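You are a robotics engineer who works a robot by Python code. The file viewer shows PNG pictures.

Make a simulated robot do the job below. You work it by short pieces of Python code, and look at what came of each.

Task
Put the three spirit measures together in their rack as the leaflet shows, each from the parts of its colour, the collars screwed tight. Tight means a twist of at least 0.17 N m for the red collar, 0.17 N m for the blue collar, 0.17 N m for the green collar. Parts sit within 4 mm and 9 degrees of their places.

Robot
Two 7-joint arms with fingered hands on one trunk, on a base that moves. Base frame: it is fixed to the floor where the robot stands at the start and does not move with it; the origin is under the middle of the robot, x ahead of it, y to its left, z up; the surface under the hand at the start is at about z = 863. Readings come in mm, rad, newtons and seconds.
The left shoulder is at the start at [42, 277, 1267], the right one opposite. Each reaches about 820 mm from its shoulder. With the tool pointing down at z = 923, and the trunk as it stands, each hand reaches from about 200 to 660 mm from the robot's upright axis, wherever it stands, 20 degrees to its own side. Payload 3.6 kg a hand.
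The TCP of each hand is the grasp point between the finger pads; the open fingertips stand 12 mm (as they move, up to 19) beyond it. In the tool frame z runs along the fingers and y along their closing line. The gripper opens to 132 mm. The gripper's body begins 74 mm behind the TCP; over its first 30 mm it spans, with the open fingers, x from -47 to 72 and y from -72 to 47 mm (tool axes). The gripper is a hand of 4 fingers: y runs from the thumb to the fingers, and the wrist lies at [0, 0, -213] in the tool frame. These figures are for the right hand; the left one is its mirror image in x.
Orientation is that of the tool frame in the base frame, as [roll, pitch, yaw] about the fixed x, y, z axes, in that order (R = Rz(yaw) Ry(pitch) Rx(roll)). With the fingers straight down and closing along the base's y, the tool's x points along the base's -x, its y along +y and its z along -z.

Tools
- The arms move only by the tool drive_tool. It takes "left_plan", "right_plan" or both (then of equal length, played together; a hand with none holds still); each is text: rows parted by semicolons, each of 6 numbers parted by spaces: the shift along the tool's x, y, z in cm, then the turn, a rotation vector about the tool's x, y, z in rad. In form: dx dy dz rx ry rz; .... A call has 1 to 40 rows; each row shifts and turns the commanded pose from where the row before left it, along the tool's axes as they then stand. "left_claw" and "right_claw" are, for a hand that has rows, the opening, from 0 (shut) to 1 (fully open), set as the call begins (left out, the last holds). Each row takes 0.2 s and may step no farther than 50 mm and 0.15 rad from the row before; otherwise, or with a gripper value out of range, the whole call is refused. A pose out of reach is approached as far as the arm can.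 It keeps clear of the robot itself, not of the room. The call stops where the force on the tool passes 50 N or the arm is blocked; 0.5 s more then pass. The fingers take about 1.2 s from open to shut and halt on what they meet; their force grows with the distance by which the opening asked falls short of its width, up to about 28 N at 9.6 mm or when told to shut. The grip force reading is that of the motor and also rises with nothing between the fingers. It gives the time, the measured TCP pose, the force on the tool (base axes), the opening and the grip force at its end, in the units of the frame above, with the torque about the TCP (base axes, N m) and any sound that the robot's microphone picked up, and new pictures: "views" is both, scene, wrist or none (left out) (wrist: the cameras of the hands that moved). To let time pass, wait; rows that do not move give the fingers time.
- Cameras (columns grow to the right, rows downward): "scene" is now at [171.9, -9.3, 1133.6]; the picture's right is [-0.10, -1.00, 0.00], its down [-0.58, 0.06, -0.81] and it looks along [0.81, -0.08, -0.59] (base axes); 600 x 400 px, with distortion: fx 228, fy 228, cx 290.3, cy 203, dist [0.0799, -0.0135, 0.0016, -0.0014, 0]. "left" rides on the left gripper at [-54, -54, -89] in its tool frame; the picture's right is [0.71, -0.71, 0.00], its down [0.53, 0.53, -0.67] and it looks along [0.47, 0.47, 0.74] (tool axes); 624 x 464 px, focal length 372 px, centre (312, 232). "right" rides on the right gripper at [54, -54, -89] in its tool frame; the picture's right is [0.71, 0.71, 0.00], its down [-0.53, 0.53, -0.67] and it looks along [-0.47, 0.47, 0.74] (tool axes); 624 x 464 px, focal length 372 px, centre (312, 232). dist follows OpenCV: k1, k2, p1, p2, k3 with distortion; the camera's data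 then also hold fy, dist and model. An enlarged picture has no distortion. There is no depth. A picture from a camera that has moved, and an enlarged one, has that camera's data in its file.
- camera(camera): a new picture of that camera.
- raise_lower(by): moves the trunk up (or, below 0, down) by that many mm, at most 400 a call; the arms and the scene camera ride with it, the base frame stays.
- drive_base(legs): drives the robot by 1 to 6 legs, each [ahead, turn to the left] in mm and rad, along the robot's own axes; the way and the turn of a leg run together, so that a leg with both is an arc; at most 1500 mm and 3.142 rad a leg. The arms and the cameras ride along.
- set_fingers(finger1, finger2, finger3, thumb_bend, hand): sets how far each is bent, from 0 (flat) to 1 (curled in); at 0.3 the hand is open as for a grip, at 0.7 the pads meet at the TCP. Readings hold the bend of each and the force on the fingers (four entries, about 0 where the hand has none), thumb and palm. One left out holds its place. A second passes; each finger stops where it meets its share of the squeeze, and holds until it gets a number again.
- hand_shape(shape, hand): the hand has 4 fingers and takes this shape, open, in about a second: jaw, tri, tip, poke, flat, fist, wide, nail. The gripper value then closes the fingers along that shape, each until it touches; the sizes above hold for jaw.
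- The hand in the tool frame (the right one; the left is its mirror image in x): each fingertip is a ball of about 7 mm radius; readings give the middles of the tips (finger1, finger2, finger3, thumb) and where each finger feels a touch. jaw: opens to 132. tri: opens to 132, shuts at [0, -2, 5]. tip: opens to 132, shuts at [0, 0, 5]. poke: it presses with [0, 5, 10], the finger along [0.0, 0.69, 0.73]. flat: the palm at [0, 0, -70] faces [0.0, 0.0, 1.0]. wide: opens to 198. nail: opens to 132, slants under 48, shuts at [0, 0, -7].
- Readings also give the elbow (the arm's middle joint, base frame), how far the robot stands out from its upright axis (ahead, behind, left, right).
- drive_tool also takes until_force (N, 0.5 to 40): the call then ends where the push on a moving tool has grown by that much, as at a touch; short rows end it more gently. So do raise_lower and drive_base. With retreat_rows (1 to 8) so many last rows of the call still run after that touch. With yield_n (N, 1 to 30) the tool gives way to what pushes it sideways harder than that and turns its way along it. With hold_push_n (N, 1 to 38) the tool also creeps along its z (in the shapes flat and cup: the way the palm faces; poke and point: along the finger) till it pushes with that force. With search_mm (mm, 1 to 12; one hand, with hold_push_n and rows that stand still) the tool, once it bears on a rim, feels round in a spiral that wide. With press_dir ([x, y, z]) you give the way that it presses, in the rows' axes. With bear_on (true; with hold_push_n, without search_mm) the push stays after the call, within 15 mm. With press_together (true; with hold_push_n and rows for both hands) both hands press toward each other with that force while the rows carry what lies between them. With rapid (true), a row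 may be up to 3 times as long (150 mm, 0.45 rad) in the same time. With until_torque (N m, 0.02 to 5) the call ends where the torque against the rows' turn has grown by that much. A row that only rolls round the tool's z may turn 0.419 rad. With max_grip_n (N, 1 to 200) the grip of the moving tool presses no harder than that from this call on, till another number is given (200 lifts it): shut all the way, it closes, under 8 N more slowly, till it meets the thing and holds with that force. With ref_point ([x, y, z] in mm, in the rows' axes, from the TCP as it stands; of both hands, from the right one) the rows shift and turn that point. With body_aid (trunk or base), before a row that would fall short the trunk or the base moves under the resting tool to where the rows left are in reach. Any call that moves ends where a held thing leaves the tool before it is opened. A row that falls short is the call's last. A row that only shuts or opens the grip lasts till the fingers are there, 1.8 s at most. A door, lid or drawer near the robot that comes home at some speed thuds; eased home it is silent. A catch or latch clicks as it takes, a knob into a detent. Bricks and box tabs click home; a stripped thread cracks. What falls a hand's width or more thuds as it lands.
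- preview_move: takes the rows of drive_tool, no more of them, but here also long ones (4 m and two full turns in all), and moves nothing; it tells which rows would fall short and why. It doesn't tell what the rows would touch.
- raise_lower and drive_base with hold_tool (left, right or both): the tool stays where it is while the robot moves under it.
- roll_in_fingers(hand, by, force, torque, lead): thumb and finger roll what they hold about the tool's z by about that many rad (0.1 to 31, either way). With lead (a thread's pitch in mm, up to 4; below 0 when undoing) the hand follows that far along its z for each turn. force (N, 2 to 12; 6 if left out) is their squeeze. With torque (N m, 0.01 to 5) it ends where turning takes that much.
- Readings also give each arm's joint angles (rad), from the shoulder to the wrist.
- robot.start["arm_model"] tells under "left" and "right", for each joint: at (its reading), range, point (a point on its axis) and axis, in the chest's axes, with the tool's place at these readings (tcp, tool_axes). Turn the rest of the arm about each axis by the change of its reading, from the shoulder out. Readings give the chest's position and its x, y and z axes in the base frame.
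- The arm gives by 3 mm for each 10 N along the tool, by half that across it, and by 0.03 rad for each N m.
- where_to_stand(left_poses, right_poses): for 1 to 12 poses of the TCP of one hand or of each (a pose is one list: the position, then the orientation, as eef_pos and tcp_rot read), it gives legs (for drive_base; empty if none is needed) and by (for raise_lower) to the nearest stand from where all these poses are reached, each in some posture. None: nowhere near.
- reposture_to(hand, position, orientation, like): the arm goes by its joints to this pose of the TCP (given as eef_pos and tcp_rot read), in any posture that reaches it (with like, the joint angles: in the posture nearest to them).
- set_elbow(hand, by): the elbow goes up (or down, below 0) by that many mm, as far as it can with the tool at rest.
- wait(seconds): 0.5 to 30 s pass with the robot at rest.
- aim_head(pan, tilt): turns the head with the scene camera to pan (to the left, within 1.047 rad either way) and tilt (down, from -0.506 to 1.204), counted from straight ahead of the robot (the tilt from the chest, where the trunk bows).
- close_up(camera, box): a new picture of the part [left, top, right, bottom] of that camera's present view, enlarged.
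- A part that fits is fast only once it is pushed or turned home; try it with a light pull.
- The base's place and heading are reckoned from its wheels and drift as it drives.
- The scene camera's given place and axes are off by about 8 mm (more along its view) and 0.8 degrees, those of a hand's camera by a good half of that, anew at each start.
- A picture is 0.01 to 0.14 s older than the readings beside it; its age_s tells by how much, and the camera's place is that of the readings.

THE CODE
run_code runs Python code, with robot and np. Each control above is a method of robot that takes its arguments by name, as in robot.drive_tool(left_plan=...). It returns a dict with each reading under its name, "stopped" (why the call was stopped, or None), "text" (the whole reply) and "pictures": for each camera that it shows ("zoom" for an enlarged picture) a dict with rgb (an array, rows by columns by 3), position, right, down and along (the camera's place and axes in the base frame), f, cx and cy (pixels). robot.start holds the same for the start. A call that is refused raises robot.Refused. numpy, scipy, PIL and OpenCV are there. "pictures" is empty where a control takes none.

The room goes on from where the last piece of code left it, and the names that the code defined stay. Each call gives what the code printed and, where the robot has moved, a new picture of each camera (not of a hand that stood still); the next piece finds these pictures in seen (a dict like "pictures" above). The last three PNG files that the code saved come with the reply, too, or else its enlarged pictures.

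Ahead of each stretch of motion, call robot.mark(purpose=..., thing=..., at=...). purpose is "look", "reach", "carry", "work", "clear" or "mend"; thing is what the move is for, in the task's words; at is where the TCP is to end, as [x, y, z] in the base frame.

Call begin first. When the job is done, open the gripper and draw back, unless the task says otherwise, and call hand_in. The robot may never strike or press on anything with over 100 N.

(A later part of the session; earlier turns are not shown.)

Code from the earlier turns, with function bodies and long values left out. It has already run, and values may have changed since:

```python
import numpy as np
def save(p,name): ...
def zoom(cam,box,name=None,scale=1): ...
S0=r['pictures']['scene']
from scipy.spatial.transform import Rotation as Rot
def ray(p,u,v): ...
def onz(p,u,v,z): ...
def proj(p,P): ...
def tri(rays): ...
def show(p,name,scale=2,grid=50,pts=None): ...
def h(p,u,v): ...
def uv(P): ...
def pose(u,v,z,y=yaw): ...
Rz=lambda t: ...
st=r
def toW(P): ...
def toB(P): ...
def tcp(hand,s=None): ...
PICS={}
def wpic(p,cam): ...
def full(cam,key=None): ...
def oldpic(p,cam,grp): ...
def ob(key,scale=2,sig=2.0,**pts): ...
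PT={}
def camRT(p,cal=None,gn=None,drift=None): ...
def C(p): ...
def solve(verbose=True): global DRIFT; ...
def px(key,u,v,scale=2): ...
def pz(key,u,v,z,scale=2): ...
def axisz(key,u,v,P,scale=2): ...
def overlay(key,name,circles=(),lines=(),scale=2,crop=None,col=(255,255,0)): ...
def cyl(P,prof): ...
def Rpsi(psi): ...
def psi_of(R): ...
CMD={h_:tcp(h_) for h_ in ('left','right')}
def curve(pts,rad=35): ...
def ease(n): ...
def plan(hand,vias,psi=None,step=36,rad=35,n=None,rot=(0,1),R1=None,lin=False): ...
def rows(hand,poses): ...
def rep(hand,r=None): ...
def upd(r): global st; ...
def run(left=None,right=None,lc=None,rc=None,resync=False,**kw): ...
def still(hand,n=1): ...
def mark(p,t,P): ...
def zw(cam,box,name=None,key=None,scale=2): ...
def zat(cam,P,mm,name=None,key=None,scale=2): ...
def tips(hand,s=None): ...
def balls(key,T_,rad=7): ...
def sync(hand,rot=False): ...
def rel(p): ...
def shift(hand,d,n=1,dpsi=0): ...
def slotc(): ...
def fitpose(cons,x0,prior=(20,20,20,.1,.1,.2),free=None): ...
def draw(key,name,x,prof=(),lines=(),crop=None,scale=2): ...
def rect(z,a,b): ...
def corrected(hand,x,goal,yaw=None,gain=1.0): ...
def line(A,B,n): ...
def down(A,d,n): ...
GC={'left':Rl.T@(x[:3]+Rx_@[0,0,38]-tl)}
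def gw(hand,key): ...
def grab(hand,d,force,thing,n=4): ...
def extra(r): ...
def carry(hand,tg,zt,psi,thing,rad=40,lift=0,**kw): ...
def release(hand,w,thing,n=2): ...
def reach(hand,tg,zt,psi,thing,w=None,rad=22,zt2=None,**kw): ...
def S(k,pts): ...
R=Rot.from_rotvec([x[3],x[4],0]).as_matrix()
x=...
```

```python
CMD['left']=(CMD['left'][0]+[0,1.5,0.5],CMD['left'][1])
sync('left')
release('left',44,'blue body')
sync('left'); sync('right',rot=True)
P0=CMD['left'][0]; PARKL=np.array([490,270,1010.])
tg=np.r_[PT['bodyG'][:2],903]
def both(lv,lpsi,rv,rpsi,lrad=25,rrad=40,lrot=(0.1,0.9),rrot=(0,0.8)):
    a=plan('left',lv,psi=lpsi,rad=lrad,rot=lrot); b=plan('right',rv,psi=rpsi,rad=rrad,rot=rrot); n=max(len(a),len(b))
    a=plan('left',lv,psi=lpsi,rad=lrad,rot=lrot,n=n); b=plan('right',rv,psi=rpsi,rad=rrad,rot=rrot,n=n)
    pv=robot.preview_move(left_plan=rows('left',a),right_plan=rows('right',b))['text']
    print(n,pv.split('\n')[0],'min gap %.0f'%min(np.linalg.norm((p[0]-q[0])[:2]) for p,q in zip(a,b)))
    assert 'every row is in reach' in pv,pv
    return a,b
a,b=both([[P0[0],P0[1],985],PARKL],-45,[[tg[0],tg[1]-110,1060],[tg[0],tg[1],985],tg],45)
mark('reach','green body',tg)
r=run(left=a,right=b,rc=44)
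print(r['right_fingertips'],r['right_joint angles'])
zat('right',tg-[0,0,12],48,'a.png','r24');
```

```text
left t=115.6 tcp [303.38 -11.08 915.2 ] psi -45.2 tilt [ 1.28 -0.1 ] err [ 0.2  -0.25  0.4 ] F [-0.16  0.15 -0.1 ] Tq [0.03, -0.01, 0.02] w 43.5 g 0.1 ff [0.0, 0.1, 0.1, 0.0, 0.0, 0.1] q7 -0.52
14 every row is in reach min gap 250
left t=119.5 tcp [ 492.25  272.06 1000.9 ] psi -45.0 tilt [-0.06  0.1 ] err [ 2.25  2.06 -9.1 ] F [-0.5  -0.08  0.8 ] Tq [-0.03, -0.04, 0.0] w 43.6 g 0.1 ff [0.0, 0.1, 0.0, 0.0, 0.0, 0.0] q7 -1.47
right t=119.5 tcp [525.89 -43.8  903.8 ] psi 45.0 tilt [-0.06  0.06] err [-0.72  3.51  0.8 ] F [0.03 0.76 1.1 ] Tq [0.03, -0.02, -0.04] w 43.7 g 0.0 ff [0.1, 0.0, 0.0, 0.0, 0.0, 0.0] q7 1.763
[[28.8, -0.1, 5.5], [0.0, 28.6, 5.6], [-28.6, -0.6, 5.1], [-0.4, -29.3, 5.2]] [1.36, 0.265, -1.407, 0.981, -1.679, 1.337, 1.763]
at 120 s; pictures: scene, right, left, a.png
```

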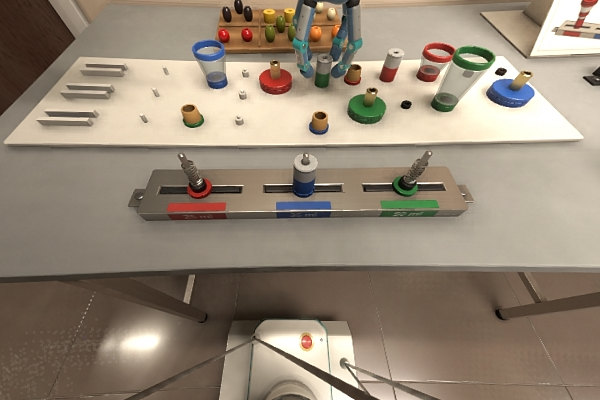

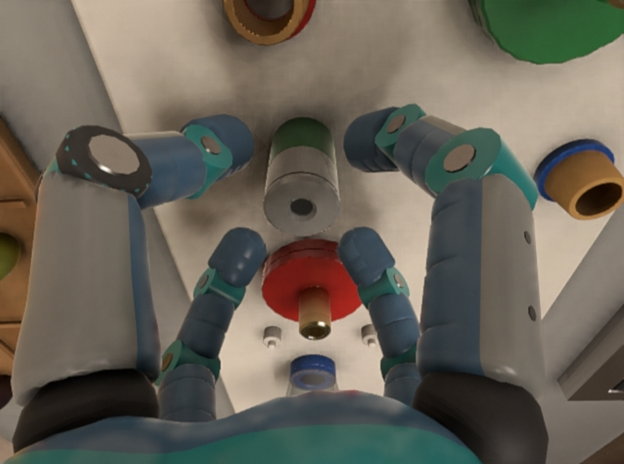

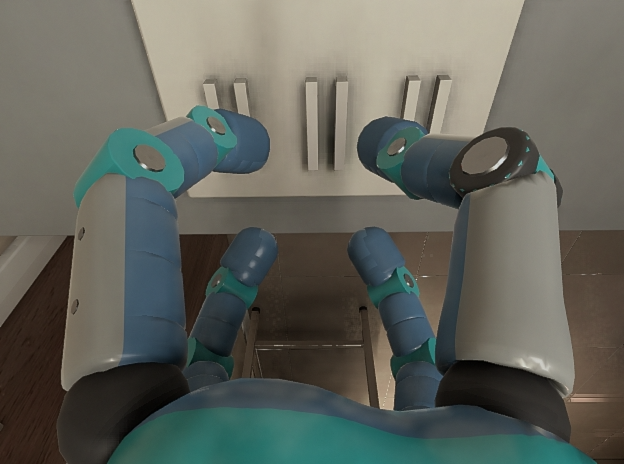

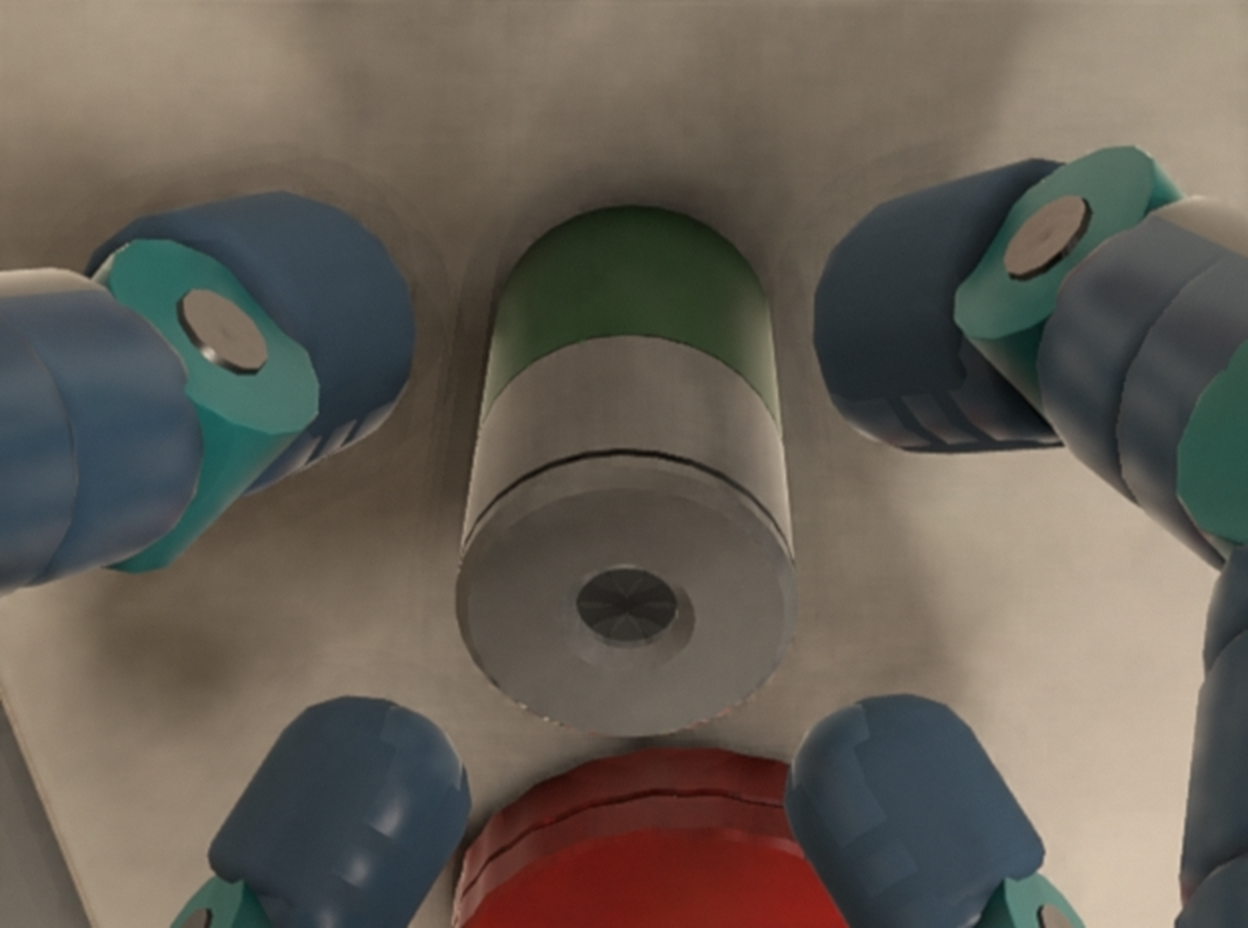

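```python
zw('right',[250,285,400,365],'a.png','r24b',scale=1.5)
zw('right',[520,130,624,230],'b.png','r24c',scale=1);
```

```text
at 120 s; pictures: a.png, b.png
```

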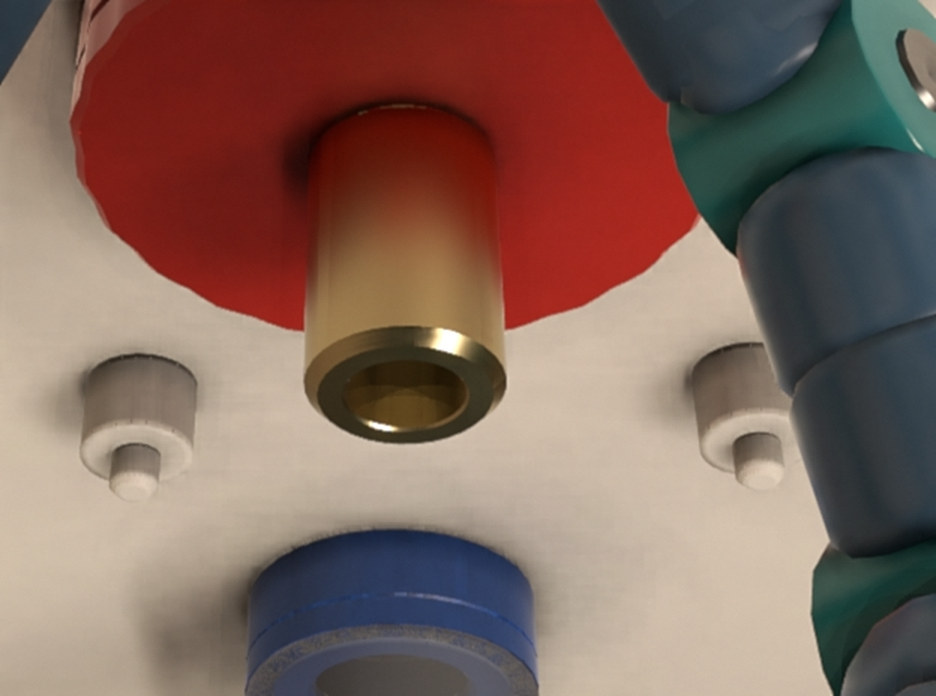

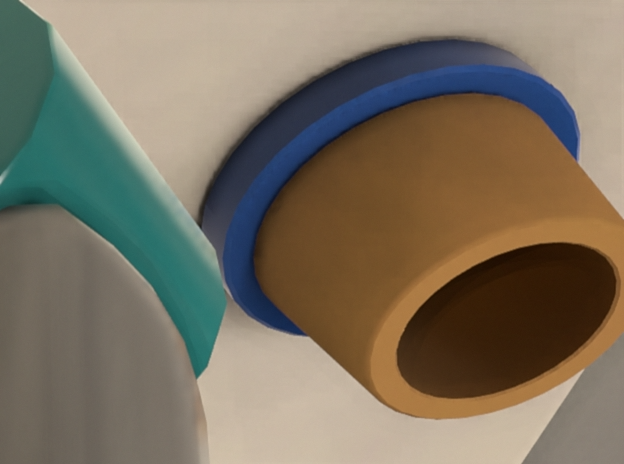

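```python
ob('r24',bodyG=(626,616)); ob('r24b',scale=1.5,collR=(405,396),peg3=(133,490),peg2=(760,478)); ob('r24c',scale=1,sig=3,corkB=(506,321))
SD=solve()
print(PT['bodyG'],tcp('right')[0])
Rr,tr=camRT(PICS['r24'])
# grip middle from the fingertips' symmetry in this picture, compared with the left hand's
def gapdir(key,pts): return [px(key,u,v)[1] for u,v in pts]
for key,hand,pts in [('r24','right',[(414,330),(813,325),(470,795),(785,797)]),('l21','left',[(424,262),(814,262),(462,735),(769,738)])]:
    Rc,tc=camRT(PICS[key]); P,R=PICS[key]['tcp']
    zf=P[2]-8
    Q=[tc+d_*(zf-tc[2])/d_[2] for d_ in gapdir(key,pts)]
    print(hand,np.array(Q),np.mean(Q,0),P, gw('left',key) if hand=='left' else '', tc)
```

```text
cost 92.08331819704522 n 760 375
scene [-7.74  8.26  6.07] [-0.31  0.35 -0.34] sd [0.86 0.78 0.64] [0.09 0.07 0.05]
left [ 0.39  2.83 -2.18] [ 0.31 -0.06 -0.3 ] sd [0.74 0.75 0.75] [0.1  0.1  0.09]
right [ 5.01  2.12 -2.76] [-0.09  0.17  0.23] sd [0.84 0.8  0.89] [0.09 0.12 0.1 ]
RZ1 [('peg1', [0.83, 0.02])]
RZ2 [('bodyB', [-0.79, 0.12])]
RZ3 [('gC', [0.56, -0.24]), ('bA', [-0.27, 0.64]), ('bC', [0.98, -0.8])]
s_d [('sR2', [0.41, -0.45])]
s_e [('sG1', [-0.17, 0.59])]
[525.35 -47.19 906.35] [525.89 -43.8  903.8 ]
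right [[539.48 -63.48 895.8 ]
 [512.53 -63.71 895.8 ]
 [539.42 -19.27 895.8 ]
 [512.48 -18.82 895.8 ]] [525.98 -41.32 895.8 ] [525.89 -43.8  903.8 ]  [ 522.46 -119.05  996.53]
left [[479.07  -5.46 892.1 ]
 [453.61  -5.63 892.1 ]
 [478.92  37.71 892.1 ]
 [453.81  37.8  892.1 ]] [466.35  16.1  892.1 ] [467.    13.46 900.1 ] [466.83  14.49 895.55] [466.24 -62.51 994.57]
at 120 s; pictures: none, as the robot has not moved
```

```python
GC['right']=Rr.T@(np.array([526.0,-43.1,897.8])-tr)
r=grab('right',[-0.5,-3.6,-1],16,'green body',n=5)
assert r['right_width']>15
sync('right')
r=carry('right',np.r_[PT['tipG'][:2]+[0,0],974],990,45,'green body')
zat('right',tcp('right')[0]-[0,0,25],48,'a.png','r25',scale=1.5)
zat('scene',PT['tipG']+[0,0,20],48,'b.png','s25',scale=1.5);
```

```text
right t=121.0 tcp [527.29 -47.76 904.3 ] psi 45.0 tilt [-0.1   0.11] err [1.18 3.14 2.3 ] F [-0.36  0.4  -0.1 ] Tq [0.01, 0.01, -0.01] w 17.5 g 16.0 ff [9.0, 8.8, 9.3, 0.1, 9.1, 0.0] q7 1.763
[[15.8, 0.5, 5.5], [-0.2, 16.1, 4.8], [-14.7, -0.5, 4.7], [-0.6, -15.8, 4.7]]
right t=123.6 tcp [ 303.01 -124.46  973.3 ] psi 45.0 tilt [-0.06  0.06] err [-2.57 -0.37 -0.7 ] F [-0.91 -0.13  0.3 ] Tq [0.0, 0.02, 0.02] w 18.6 g 16.2 ff [14.3, 15.5, 14.7, 0.0, 15.9, 0.1] q7 2.527
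at 124 s; pictures: scene, right, a.png, b.png
```

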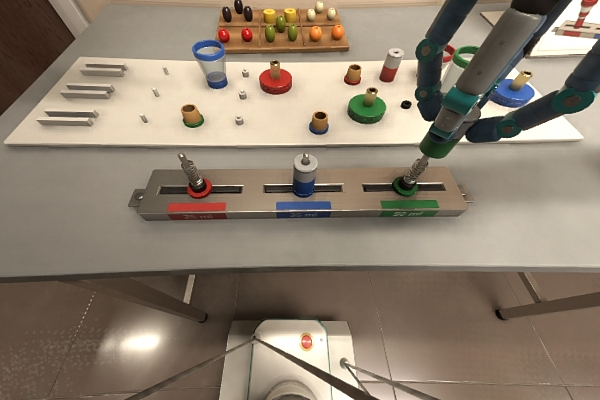

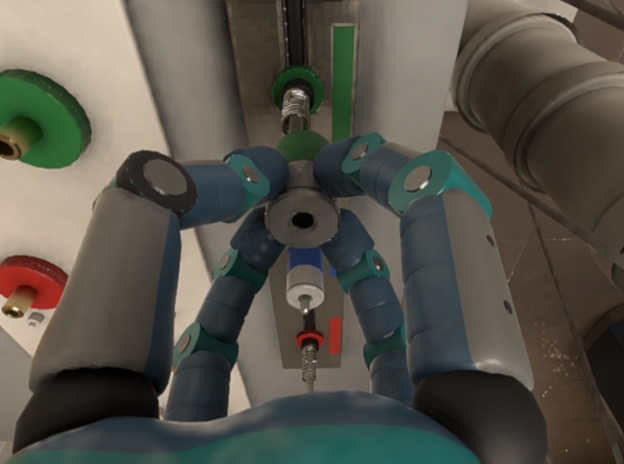

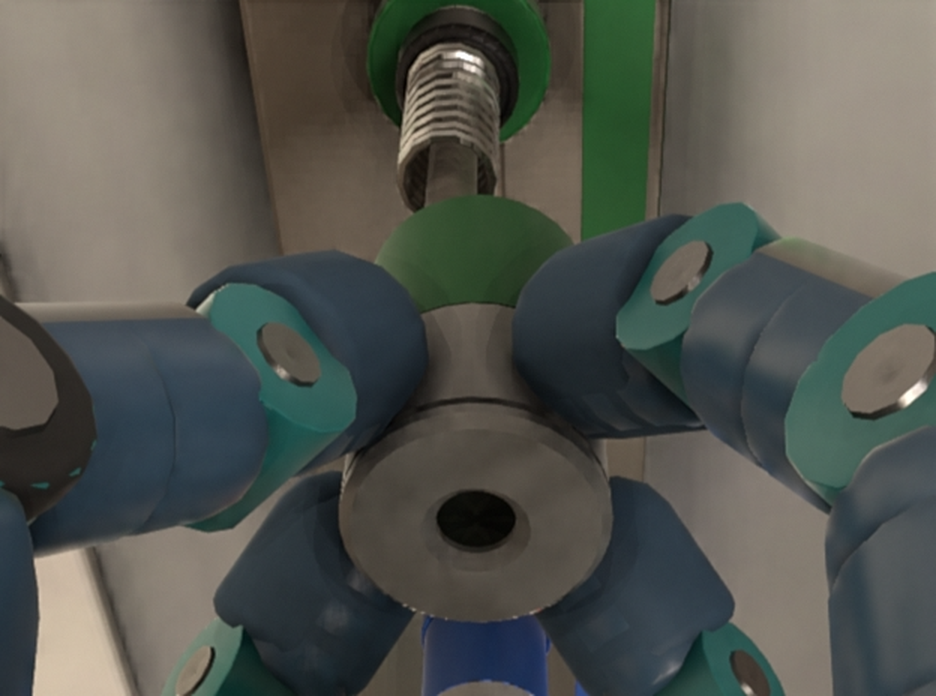

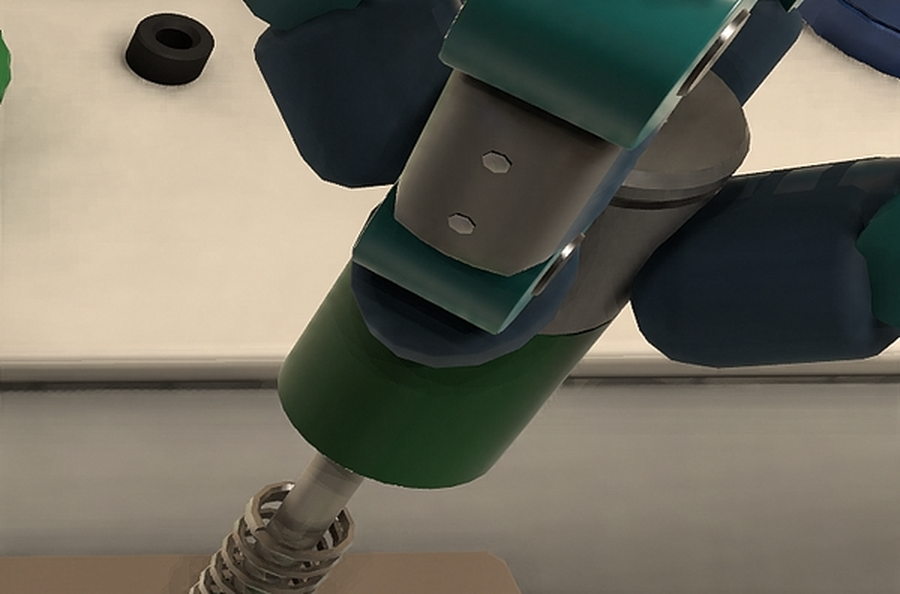

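```python
x=fitpose([('r25','p',(0,0,39.5),S(1.5,[(476,529)])),('r25','c',(0.3,12),S(1.5,[(475,194),(400,226),(553,226)])),('r25','c',(38.2,12),S(1.5,[(339,512),(612,512)])),
 ('s25','c',(0.3,12),S(1.5,[(278,385),(320,452),(430,488),(480,476)])),('s25','c',(38.2,12),S(1.5,[(750,135),(660,189),(725,172)]))],[303,-124,938,0,0,0],prior=(20,20,20,.1,.1,.01))
AX=[(0,0,20),(0,0,60)]
xp=fitpose([('r25','c',(12.5,12.7),S(1.5,[(368,55),(551,55),(520,125)])),('r25','l',AX,S(1.5,[(452,190),(454,160)])),('s25','l',AX,S(1.5,[(340,467),(300,518)]))],np.r_[PT['tipG'][:2],866.0,0,0,0],prior=(20,20,.3,.001,.001,.01))
R=Rot.from_rotvec([x[3],x[4],0]).as_matrix(); print(gw('right','r25'),x[:3]+R@[0,0,30],PT['tipG'])
```

```text
pose [ 302.4  -123.34  937.45] deg [ 0.2  -0.05 -0.04] res mm [-0.64  0.96  0.74 -0.02  0.32 -0.58  0.64  0.62  0.3  -0.23 -0.55  0.08 -0.93 -1.22]
pose [ 305.63 -124.5   865.33] deg [-0.05  0.01  0.01] res mm [ 0.02  0.78 -0.88 -0.16 -0.22 -0.14 -0.58]
[ 302.84 -124.36  966.48] [ 302.38 -123.44  967.45] [ 305.58 -124.08  930.74]
at 124 s; pictures: none, as the robot has not moved
```

```python
x[3]=x[4]=0
A=corrected('right',x,[305.7,-124.4,933])
mark('carry','green body',A[0]-[0,0,48])
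r=run(right=line(CMD['right'],A,2)+down(A,56,12),until_force=7)
zat('right',tcp('right')[0]-[0,0,15],48,'a.png','r26',scale=1.5)
zat('scene',[305,-124,905],48,'b.png','s26',scale=1.5);
```

```text
right t=126.8 tcp [ 307.63 -126.77  925.6 ] psi 45.0 tilt [-0.1   0.11] err [-1.25 -1.63 12.05] F [0.14 0.48 0.4 ] Tq [-0.01, -0.01, 0.03] w 18.7 g 16.1 ff [15.0, 15.4, 15.0, 0.0, 15.8, 0.1] q7 2.494
STOPPED: stopped in row 14 (right hand): the force on the tool changed by as much as was asked; the commanded pose now lies on the row's line, as far along as the tool got
at 127 s; pictures: scene, right, a.png, b.png
```

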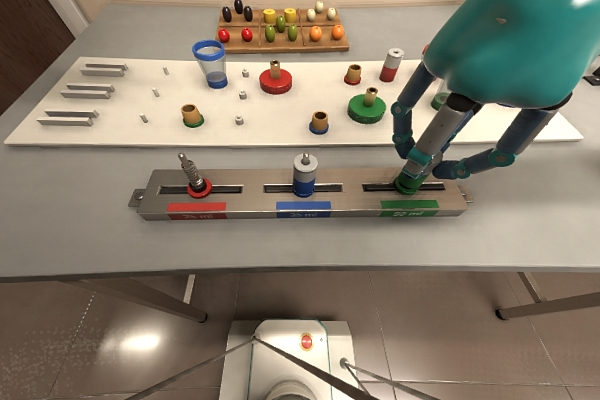

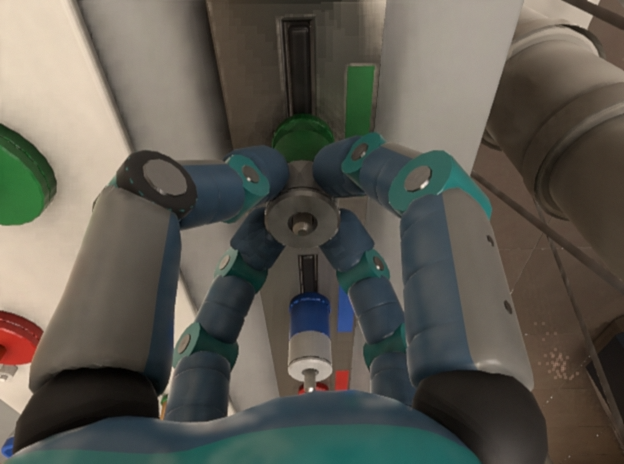

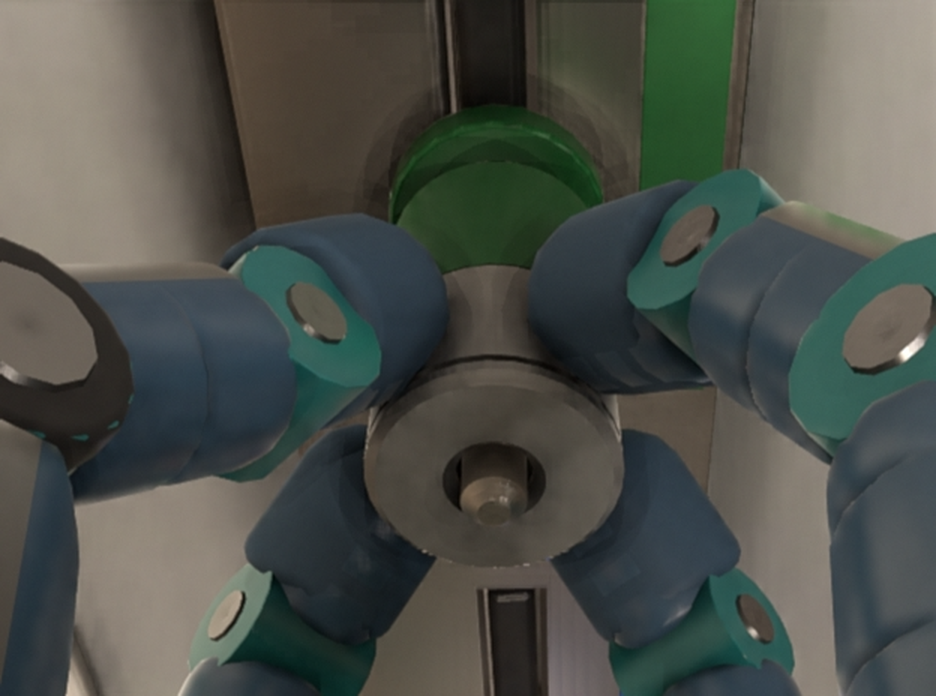

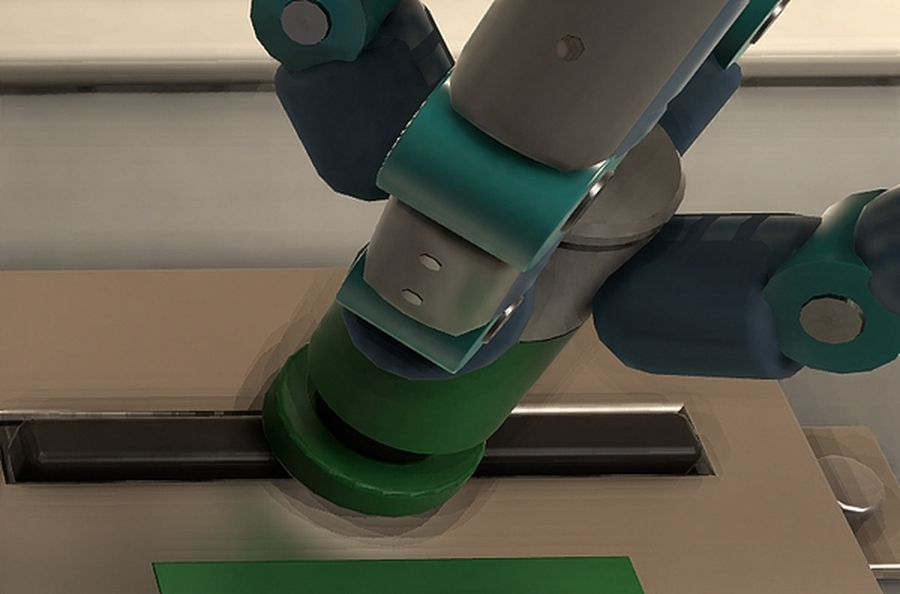

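```python
mark('work','green body',CMD['right'][0]-[0,0,11])
r=run(right=still('right',9),hold_push_n=18,resync=True)
zat('scene',[305,-124,905],48,'b.png','s26',scale=1.5);
```

```text
> heard: snap
right t=128.8 tcp [ 307.59 -125.82  914.4 ] psi 45.1 tilt [0.1  0.31] err [ -0.04   0.95 -11.2 ] F [-1.76 -1.84 18.  ] Tq [0.02, 0.01, 0.03] w 18.8 g 15.8 ff [17.5, 17.5, 15.9, 0.1, 18.0, 0.0] q7 2.484
at 129 s; pictures: scene, right, b.png
```

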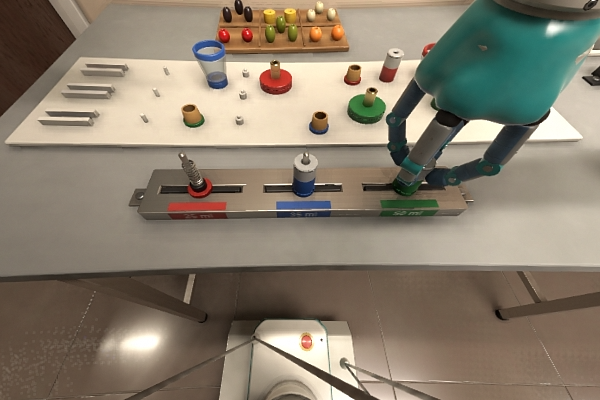

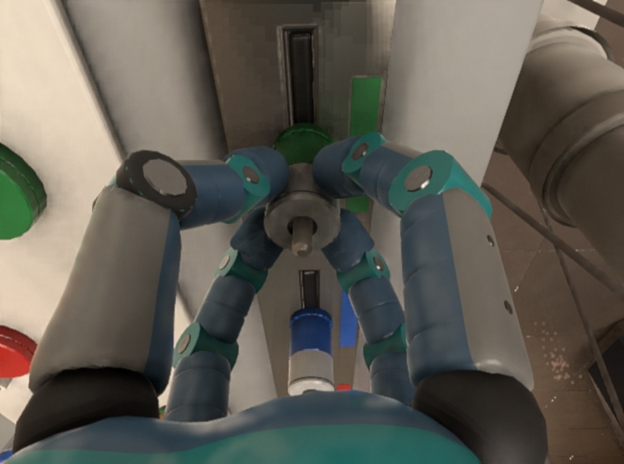

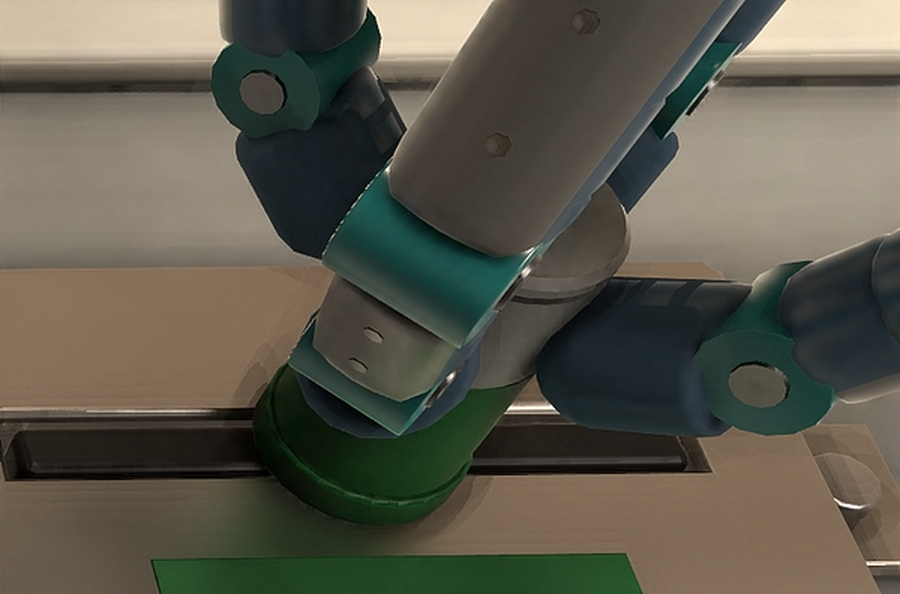

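```python
print(tcp('left')[0],st['chest position'],st['chest axes'])
release('right',44,'green body')
tg=np.r_[PT['bodyR'][:2]+[0,-1],908]
r=reach('right',tg,985,45,'red body',zt2=975)
zat('right',tcp('right')[0]-[0,0,12],48,'a.png','r27',scale=1.5);
```

```text
[ 489.54  271.03 1000.5 ] [265.1, 129.6, 1243.7] [[0.9344, -0.3561, -0.0069], [0.3561, 0.9344, -0.0002], [0.0065, -0.0023, 1.0]]
right t=131.6 tcp [ 308.1  -125.74  914.7 ] psi 45.1 tilt [0.1  0.31] err [0.5  0.08 0.3 ] F [ 0.42  0.59 -0.2 ] Tq [0.01, 0.02, -0.03] w 44.0 g 0.1 ff [0.1, 0.0, 0.1, 0.1, 0.0, 0.0] q7 2.485
right t=134.4 tcp [ 537.25 -160.75  899.8 ] psi 45.1 tilt [ 0.06 -0.23] err [-1.67 -2.5  -8.2 ] F [ 0.12 -0.6  -0.7 ] Tq [0.03, -0.02, 0.01] w 44.1 g 0.1 ff [0.0, 0.0, 0.1, 0.1, 0.0, 0.1] q7 1.667
at 134 s; pictures: scene, right, a.png
```

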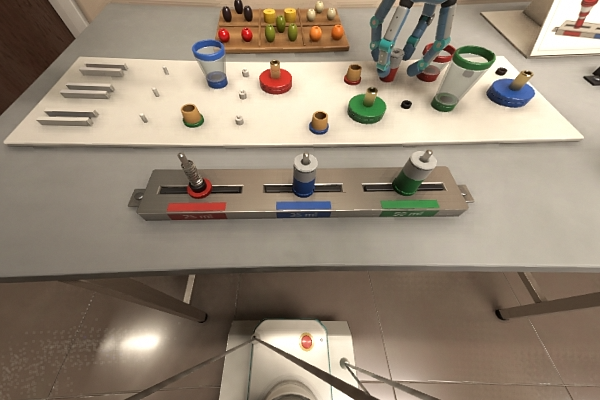

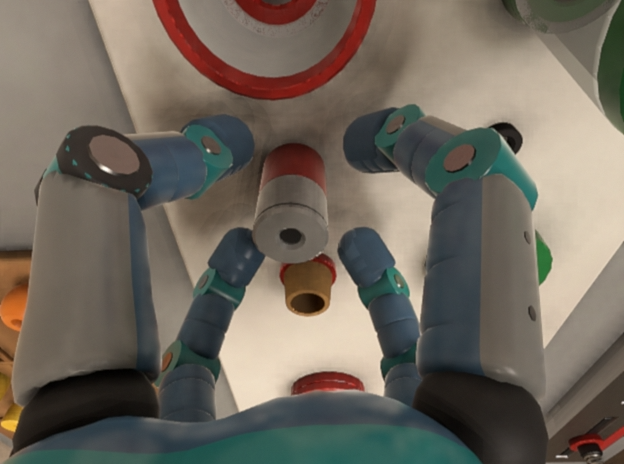

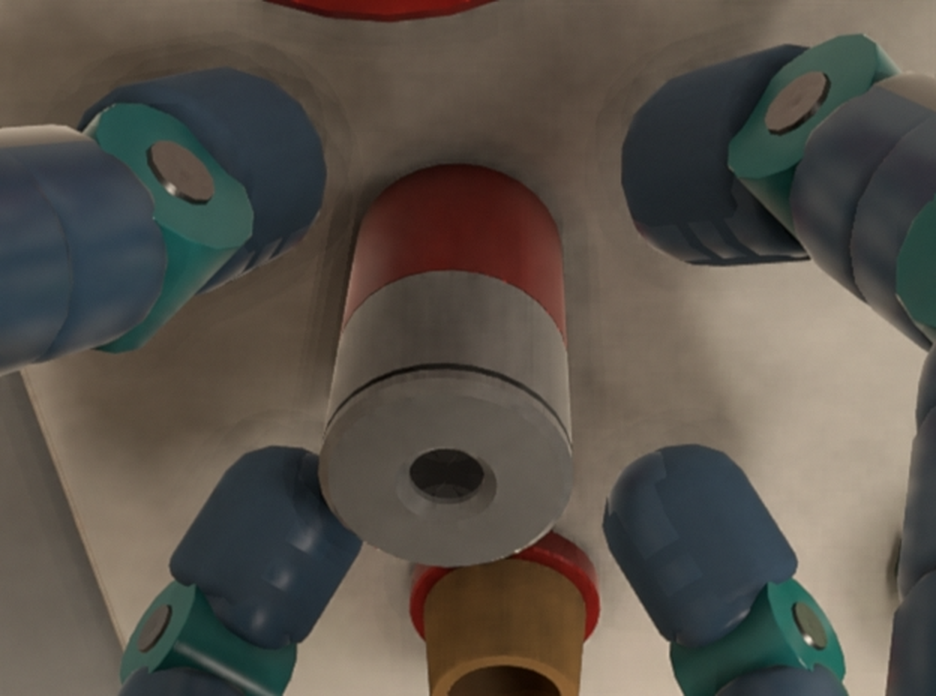

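```python
ob('r27',scale=1.5,bodyR=(446,484))
SD=solve(False)
d=pz('r27',446,484,PT['bodyR'][2],scale=1.5)-gw('right','r27'); print(d,PT['bodyR'])
d=np.r_[np.clip(d[:2],-4,4)*0.8,3]
r=grab('right',d,16,'red body',n=5)
assert r['right_width']>15
sync('right')
r=carry('right',np.r_[PT['tipR'][:2]+[1,0],974],995,45,'red body')
print(r['right_joint angles'],toW(r['right_elbow']),r['chest position'])
zat('right',tcp('right')[0]-[0,0,25],48,'a.png','r28',scale=1.5)
zat('scene',PT['tipR']+[0,0,20],48,'b.png','s28',scale=1.5);
```

```text
[ 2.83  3.63 13.82] [ 539.49 -157.57  906.2 ]
right t=135.9 tcp [ 540.34 -158.19  902.5 ] psi 45.1 tilt [ 0.02 -0.27] err [-0.84 -2.84 -8.5 ] F [ 0.27 -0.43  0.5 ] Tq [-0.01, 0.0, -0.02] w 18.9 g 16.1 ff [10.4, 11.1, 10.0, 0.0, 11.0, 0.1] q7 1.662
[[15.0, 0.0, 4.6], [0.1, 15.8, 4.9], [-15.2, 0.7, 5.2], [0.8, -14.5, 4.2]]
right t=139.4 tcp [303.59 107.27 974.9 ] psi 45.1 tilt [ 0.06 -0.23] err [1.36 0.98 0.9 ] F [0.13 0.8  0.5 ] Tq [-0.01, 0.04, -0.02] w 18.8 g 15.9 ff [12.9, 15.0, 13.3, 0.0, 15.4, 0.0] q7 2.573
[1.52, 0.035, -1.384, 1.536, -1.7, 1.482, 2.573] [ 334.09 -178.56 1219.2 ] [267.1, 129.4, 1243.7]
at 139 s; pictures: scene, right, a.png, b.png
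```

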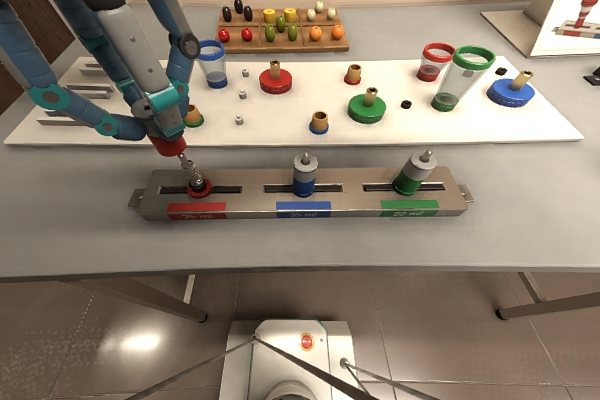

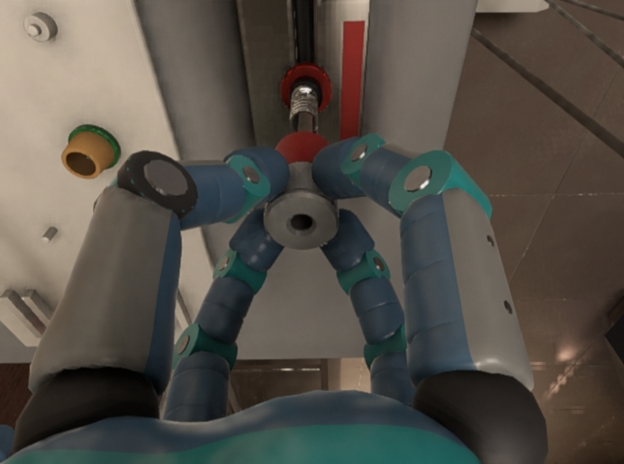

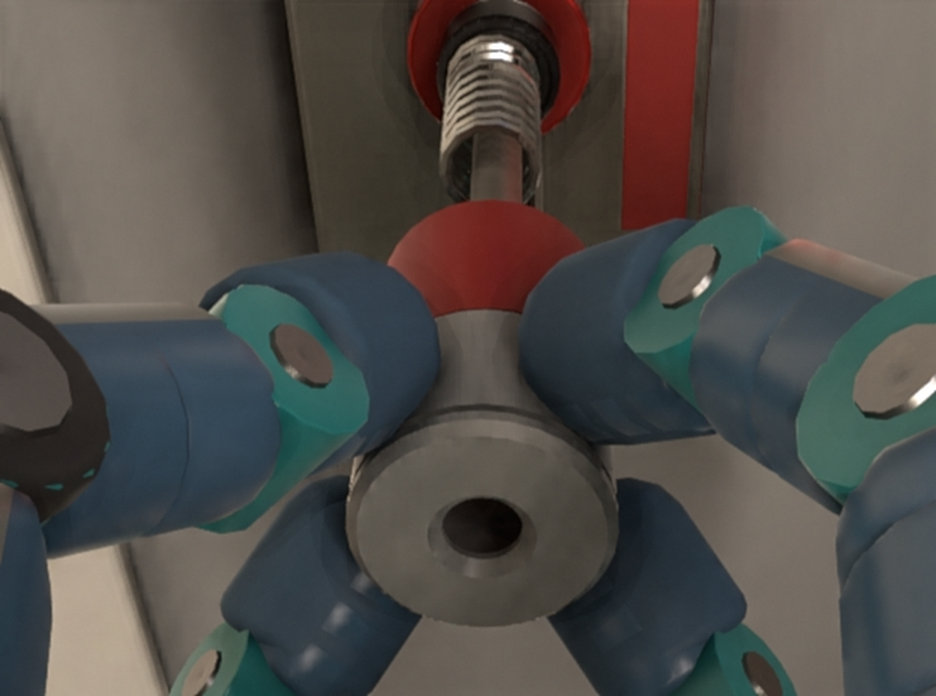

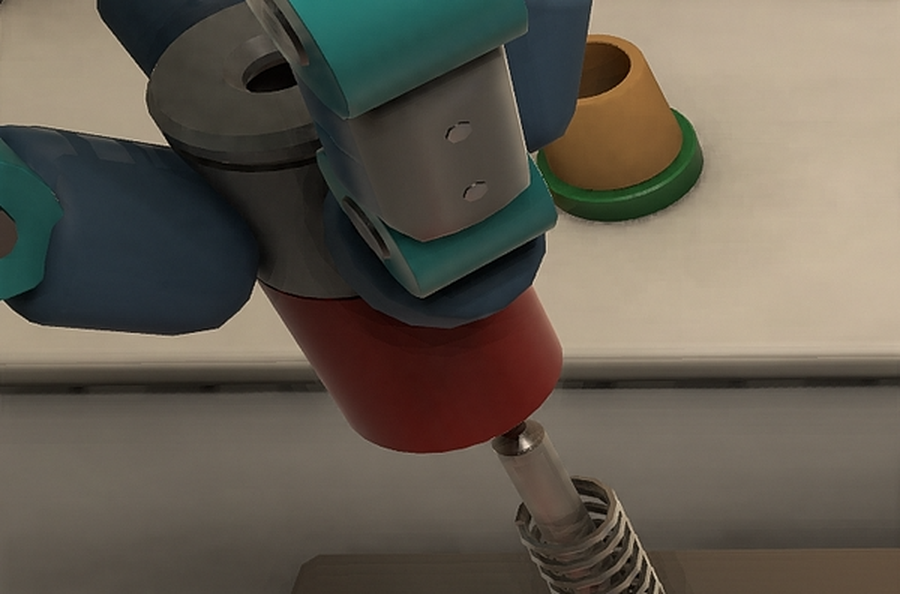

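```python
x=fitpose([('r28','p',(0,0,39.5),S(1.5,[(482,535)])),('r28','c',(0.3,12),S(1.5,[(487,199),(410,232),(565,230)])),('r28','c',(38.2,12),S(1.5,[(346,518),(619,518)])),
 ('s28','c',(0.3,12),S(1.5,[(563,360),(530,415),(420,453),(365,438)])),('s28','c',(38.2,12),S(1.5,[(147,95),(250,152),(180,137)]))],[303,108,940,0,0,0],prior=(20,20,20,.1,.1,.01))
xp=fitpose([('r28','c',(12.5,12.7),S(1.5,[(408,50),(591,50),(560,120)])),('r28','l',AX,S(1.5,[(495,195),(497,150)])),('s28','l',AX,S(1.5,[(525,450),(558,518)]))],np.r_[PT['tipR'][:2],866.0,0,0,0],prior=(20,20,.3,.001,.001,.01))
R=Rot.from_rotvec([x[3],x[4],0]).as_matrix(); print(gw('right','r28'),x[:3]+R@[0,0,30],PT['tipR'])
goal=(xp[:2]+PT['tipR'][:2])/2
assert np.linalg.norm(x[:2]-goal)<6 and np.abs(x[3:5]).max()<0.04
A=corrected('right',x,np.r_[goal,933],gain=0.7)
mark('carry','red body',A[0]-[0,0,48])
r=run(right=line(CMD['right'],A,2)+down(A,56,12),until_force=7)
zat('right',tcp('right')[0]-[0,0,15],48,'a.png','r26',scale=1);
```

```text
pose [301.13 108.95 939.34] deg [-0.14  0.92 -0.01] res mm [ 0.07  1.25  1.11  0.77  0.24  0.12  0.1  -0.95 -0.63  0.    0.37  1.23 -0.21  0.08]
pose [301.08 106.19 865.48] deg [-0.04 -0.01 -0.  ] res mm [ 0.26  0.58 -0.72  0.18  0.01 -0.04 -0.58]
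[302.38 107.39 968.02] [301.61 109.03 969.33] [301.22 106.29 930.74]
right t=142.4 tcp [302.22 106.64 924.8 ] psi 45.0 tilt [ 0.51 -0.19] err [ 0.38  3.13 13.11] F [-0.05 -0.44 -0.6 ] Tq [0.0, 0.03, 0.02] w 18.4 g 16.1 ff [13.2, 15.2, 14.1, 0.0, 15.9, 0.0] q7 2.566
STOPPED: stopped in row 13 (right hand): the force on the tool changed by as much as was asked; the commanded pose now lies on the row's line, as far along as the tool got
at 142 s; pictures: scene, right, a.png
```

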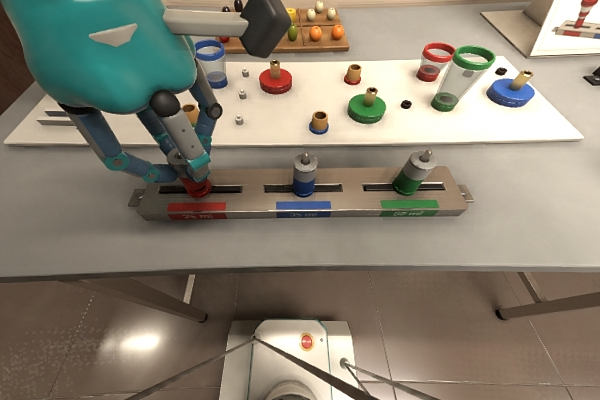

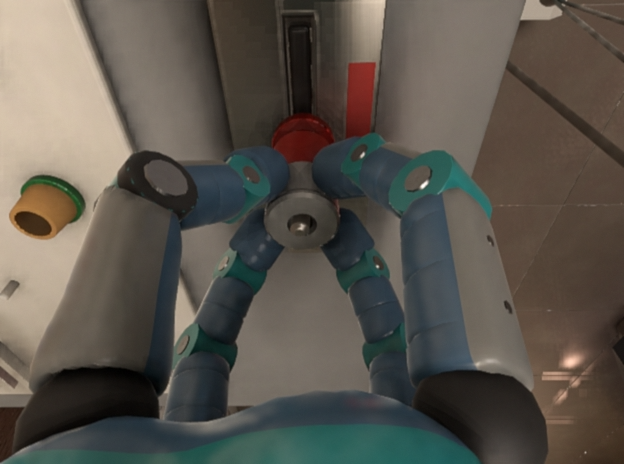

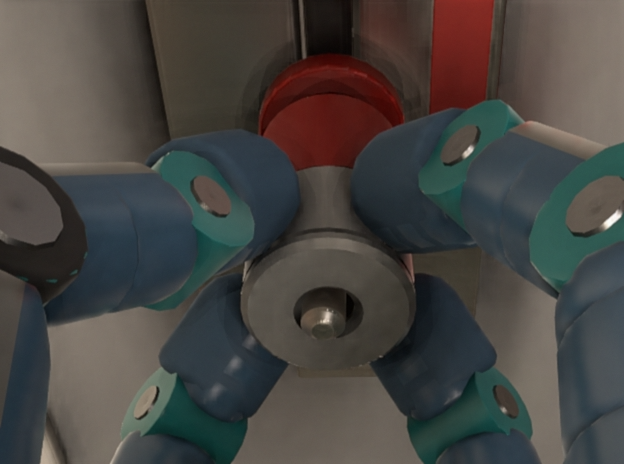

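```python
mark('work','red body',CMD['right'][0]-[0,0,11])
r=run(right=still('right',9),hold_push_n=18,resync=True)
R0=full('right','tmp'); cp=C('tmp')['position']; print(cp,tcp('right')[0])
zat('scene',cp+[0,20,-25],70,'a.png','s29',scale=1.5)
a_=np.array([[cp[0],cp[1]-40,cp[2]+dz] for dz in (0,)]); 
overlay('s29','a.png',lines=[[cp+[0,-40,dz],cp+[0,60,dz]] for dz in (0,-10,-20,-30)]+[[cp+[0,0,-30],cp+[0,0,30]]],scale=1.5)
for n in ('seal1','seal2','seal3','chG','chB','collG','collB','collR','corkR','corkB','corkG'): print(n,PT[n])
zw('scene',[385,30,545,125],'b.png','s30');
```

```text
> heard: snap
right t=144.6 tcp [303.67 105.91 914.3 ] psi 44.9 tilt [ 0.55 -0.07] err [  1.45  -0.73 -10.5 ] F [-0.07 -2.91 17.4 ] Tq [-0.01, 0.04, 0.0] w 18.4 g 15.9 ff [15.8, 16.9, 15.5, 0.0, 18.4, 0.0] q7 2.559
[ 296.81   30.87 1006.53] [303.67 105.91 914.3 ]
seal1 [ 464.56 -170.35  872.1 ]
seal2 [ 542.76 -288.95  872.1 ]
seal3 [ 546.29 -341.69  872.1 ]
chG [ 465.28 -224.27  934.5 ]
chB [521.57 123.34 919.04]
collG [ 451.37 -107.49  901.64]
collB [ 482.02 -323.02  901.7 ]
collR [521.34  28.4  901.74]
corkR [535.17 -99.02 887.79]
corkB [416.91 -36.05 887.77]
corkG [427.46 142.82 887.8 ]
at 145 s; pictures: scene, right, a.png, b.png
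```

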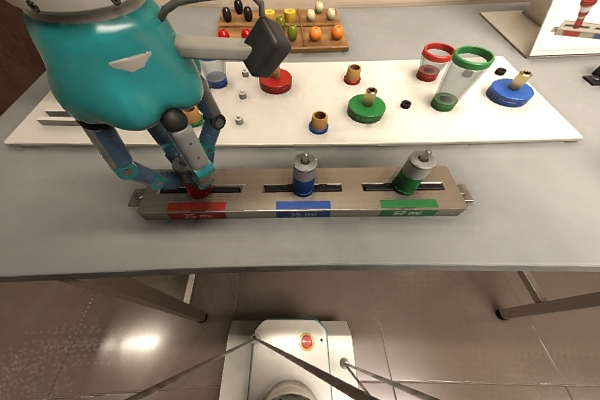

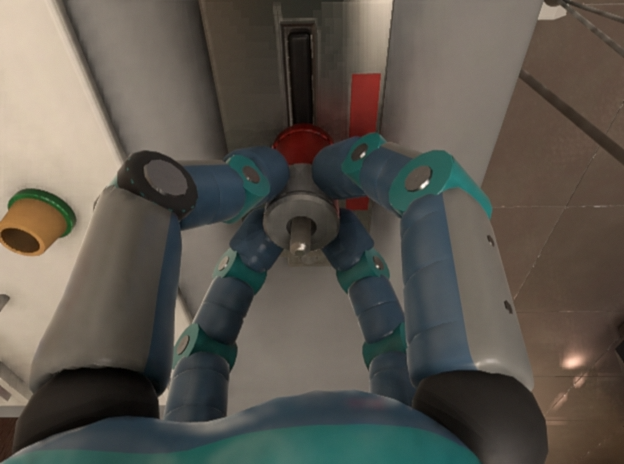

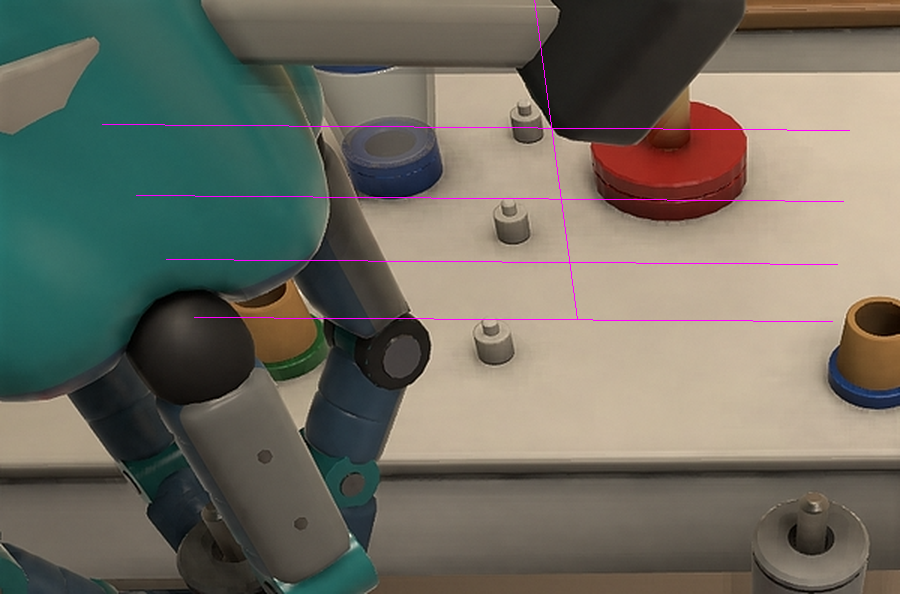

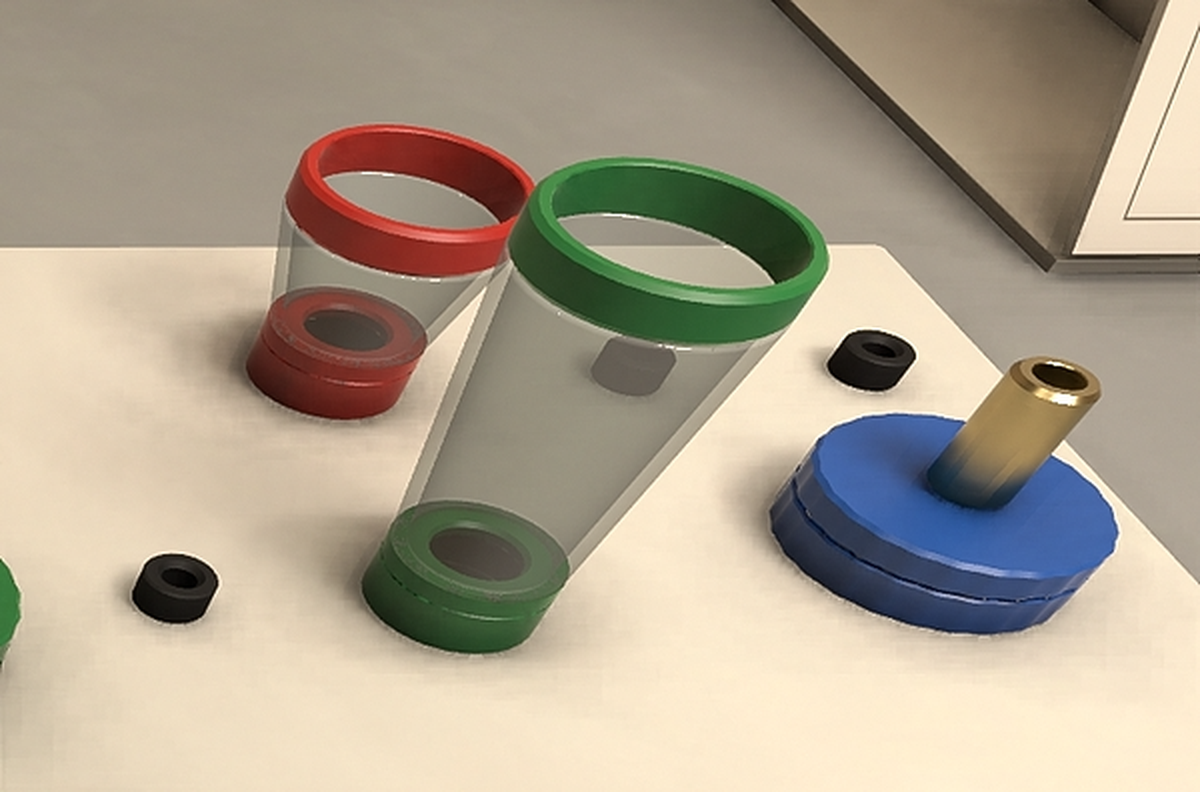

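```python
print('leaflet corners',pz('s30',1055,268,862),pz('s30',1072,255,866),pz('s30',1200,268,862))
print('leaflet edge ray at x..',[ (lambda o,d:o+d*(xx-o[0])/d[0])(*px('s30',1168,0)) for xx in (580,600,620)])
PICS['S0']=oldpic(S0,'scene','s_old')
for nme,(u,v) in dict(boxL=(539,259),boxB=(600,297),rack2=(540,196),leafL=(496,179)).items(): print(nme,pz('S0',u,v,862,scale=1))
ob('s30',seal1=(180,577),seal3=(880,349),collB=(1060,377),chG=(680,224))
SD=solve(False)
for n in ('seal1','seal2','seal3','chG'): print(n,PT[n],SD[n])
```

```text
leaflet corners [ 600.42 -416.65  862.  ] [ 598.27 -416.19  866.  ] [ 600.98 -451.22  862.  ]
leaflet edge ray at x.. [array([ 580.  , -377.6 ,  923.86]), array([ 600.  , -395.37,  916.26]), array([ 620.  , -413.14,  908.66])]
boxL [ 320.85 -397.36  862.  ]
boxB [ 272.95 -435.78  862.  ]
rack2 [ 530.68 -472.03  862.  ]
leafL [ 585.32 -416.19  862.  ]
seal1 [ 464.6  -170.3   871.98] [0.73 0.71 0.74]
seal2 [ 543.27 -289.03  871.98] [1.74 0.91 0.77]
seal3 [ 545.94 -341.9   871.98] [1.3  1.16 0.77]
chG [ 465.13 -224.27  934.97] [0.79 0.74 0.74]
at 145 s; pictures: none, as the robot has not moved
```

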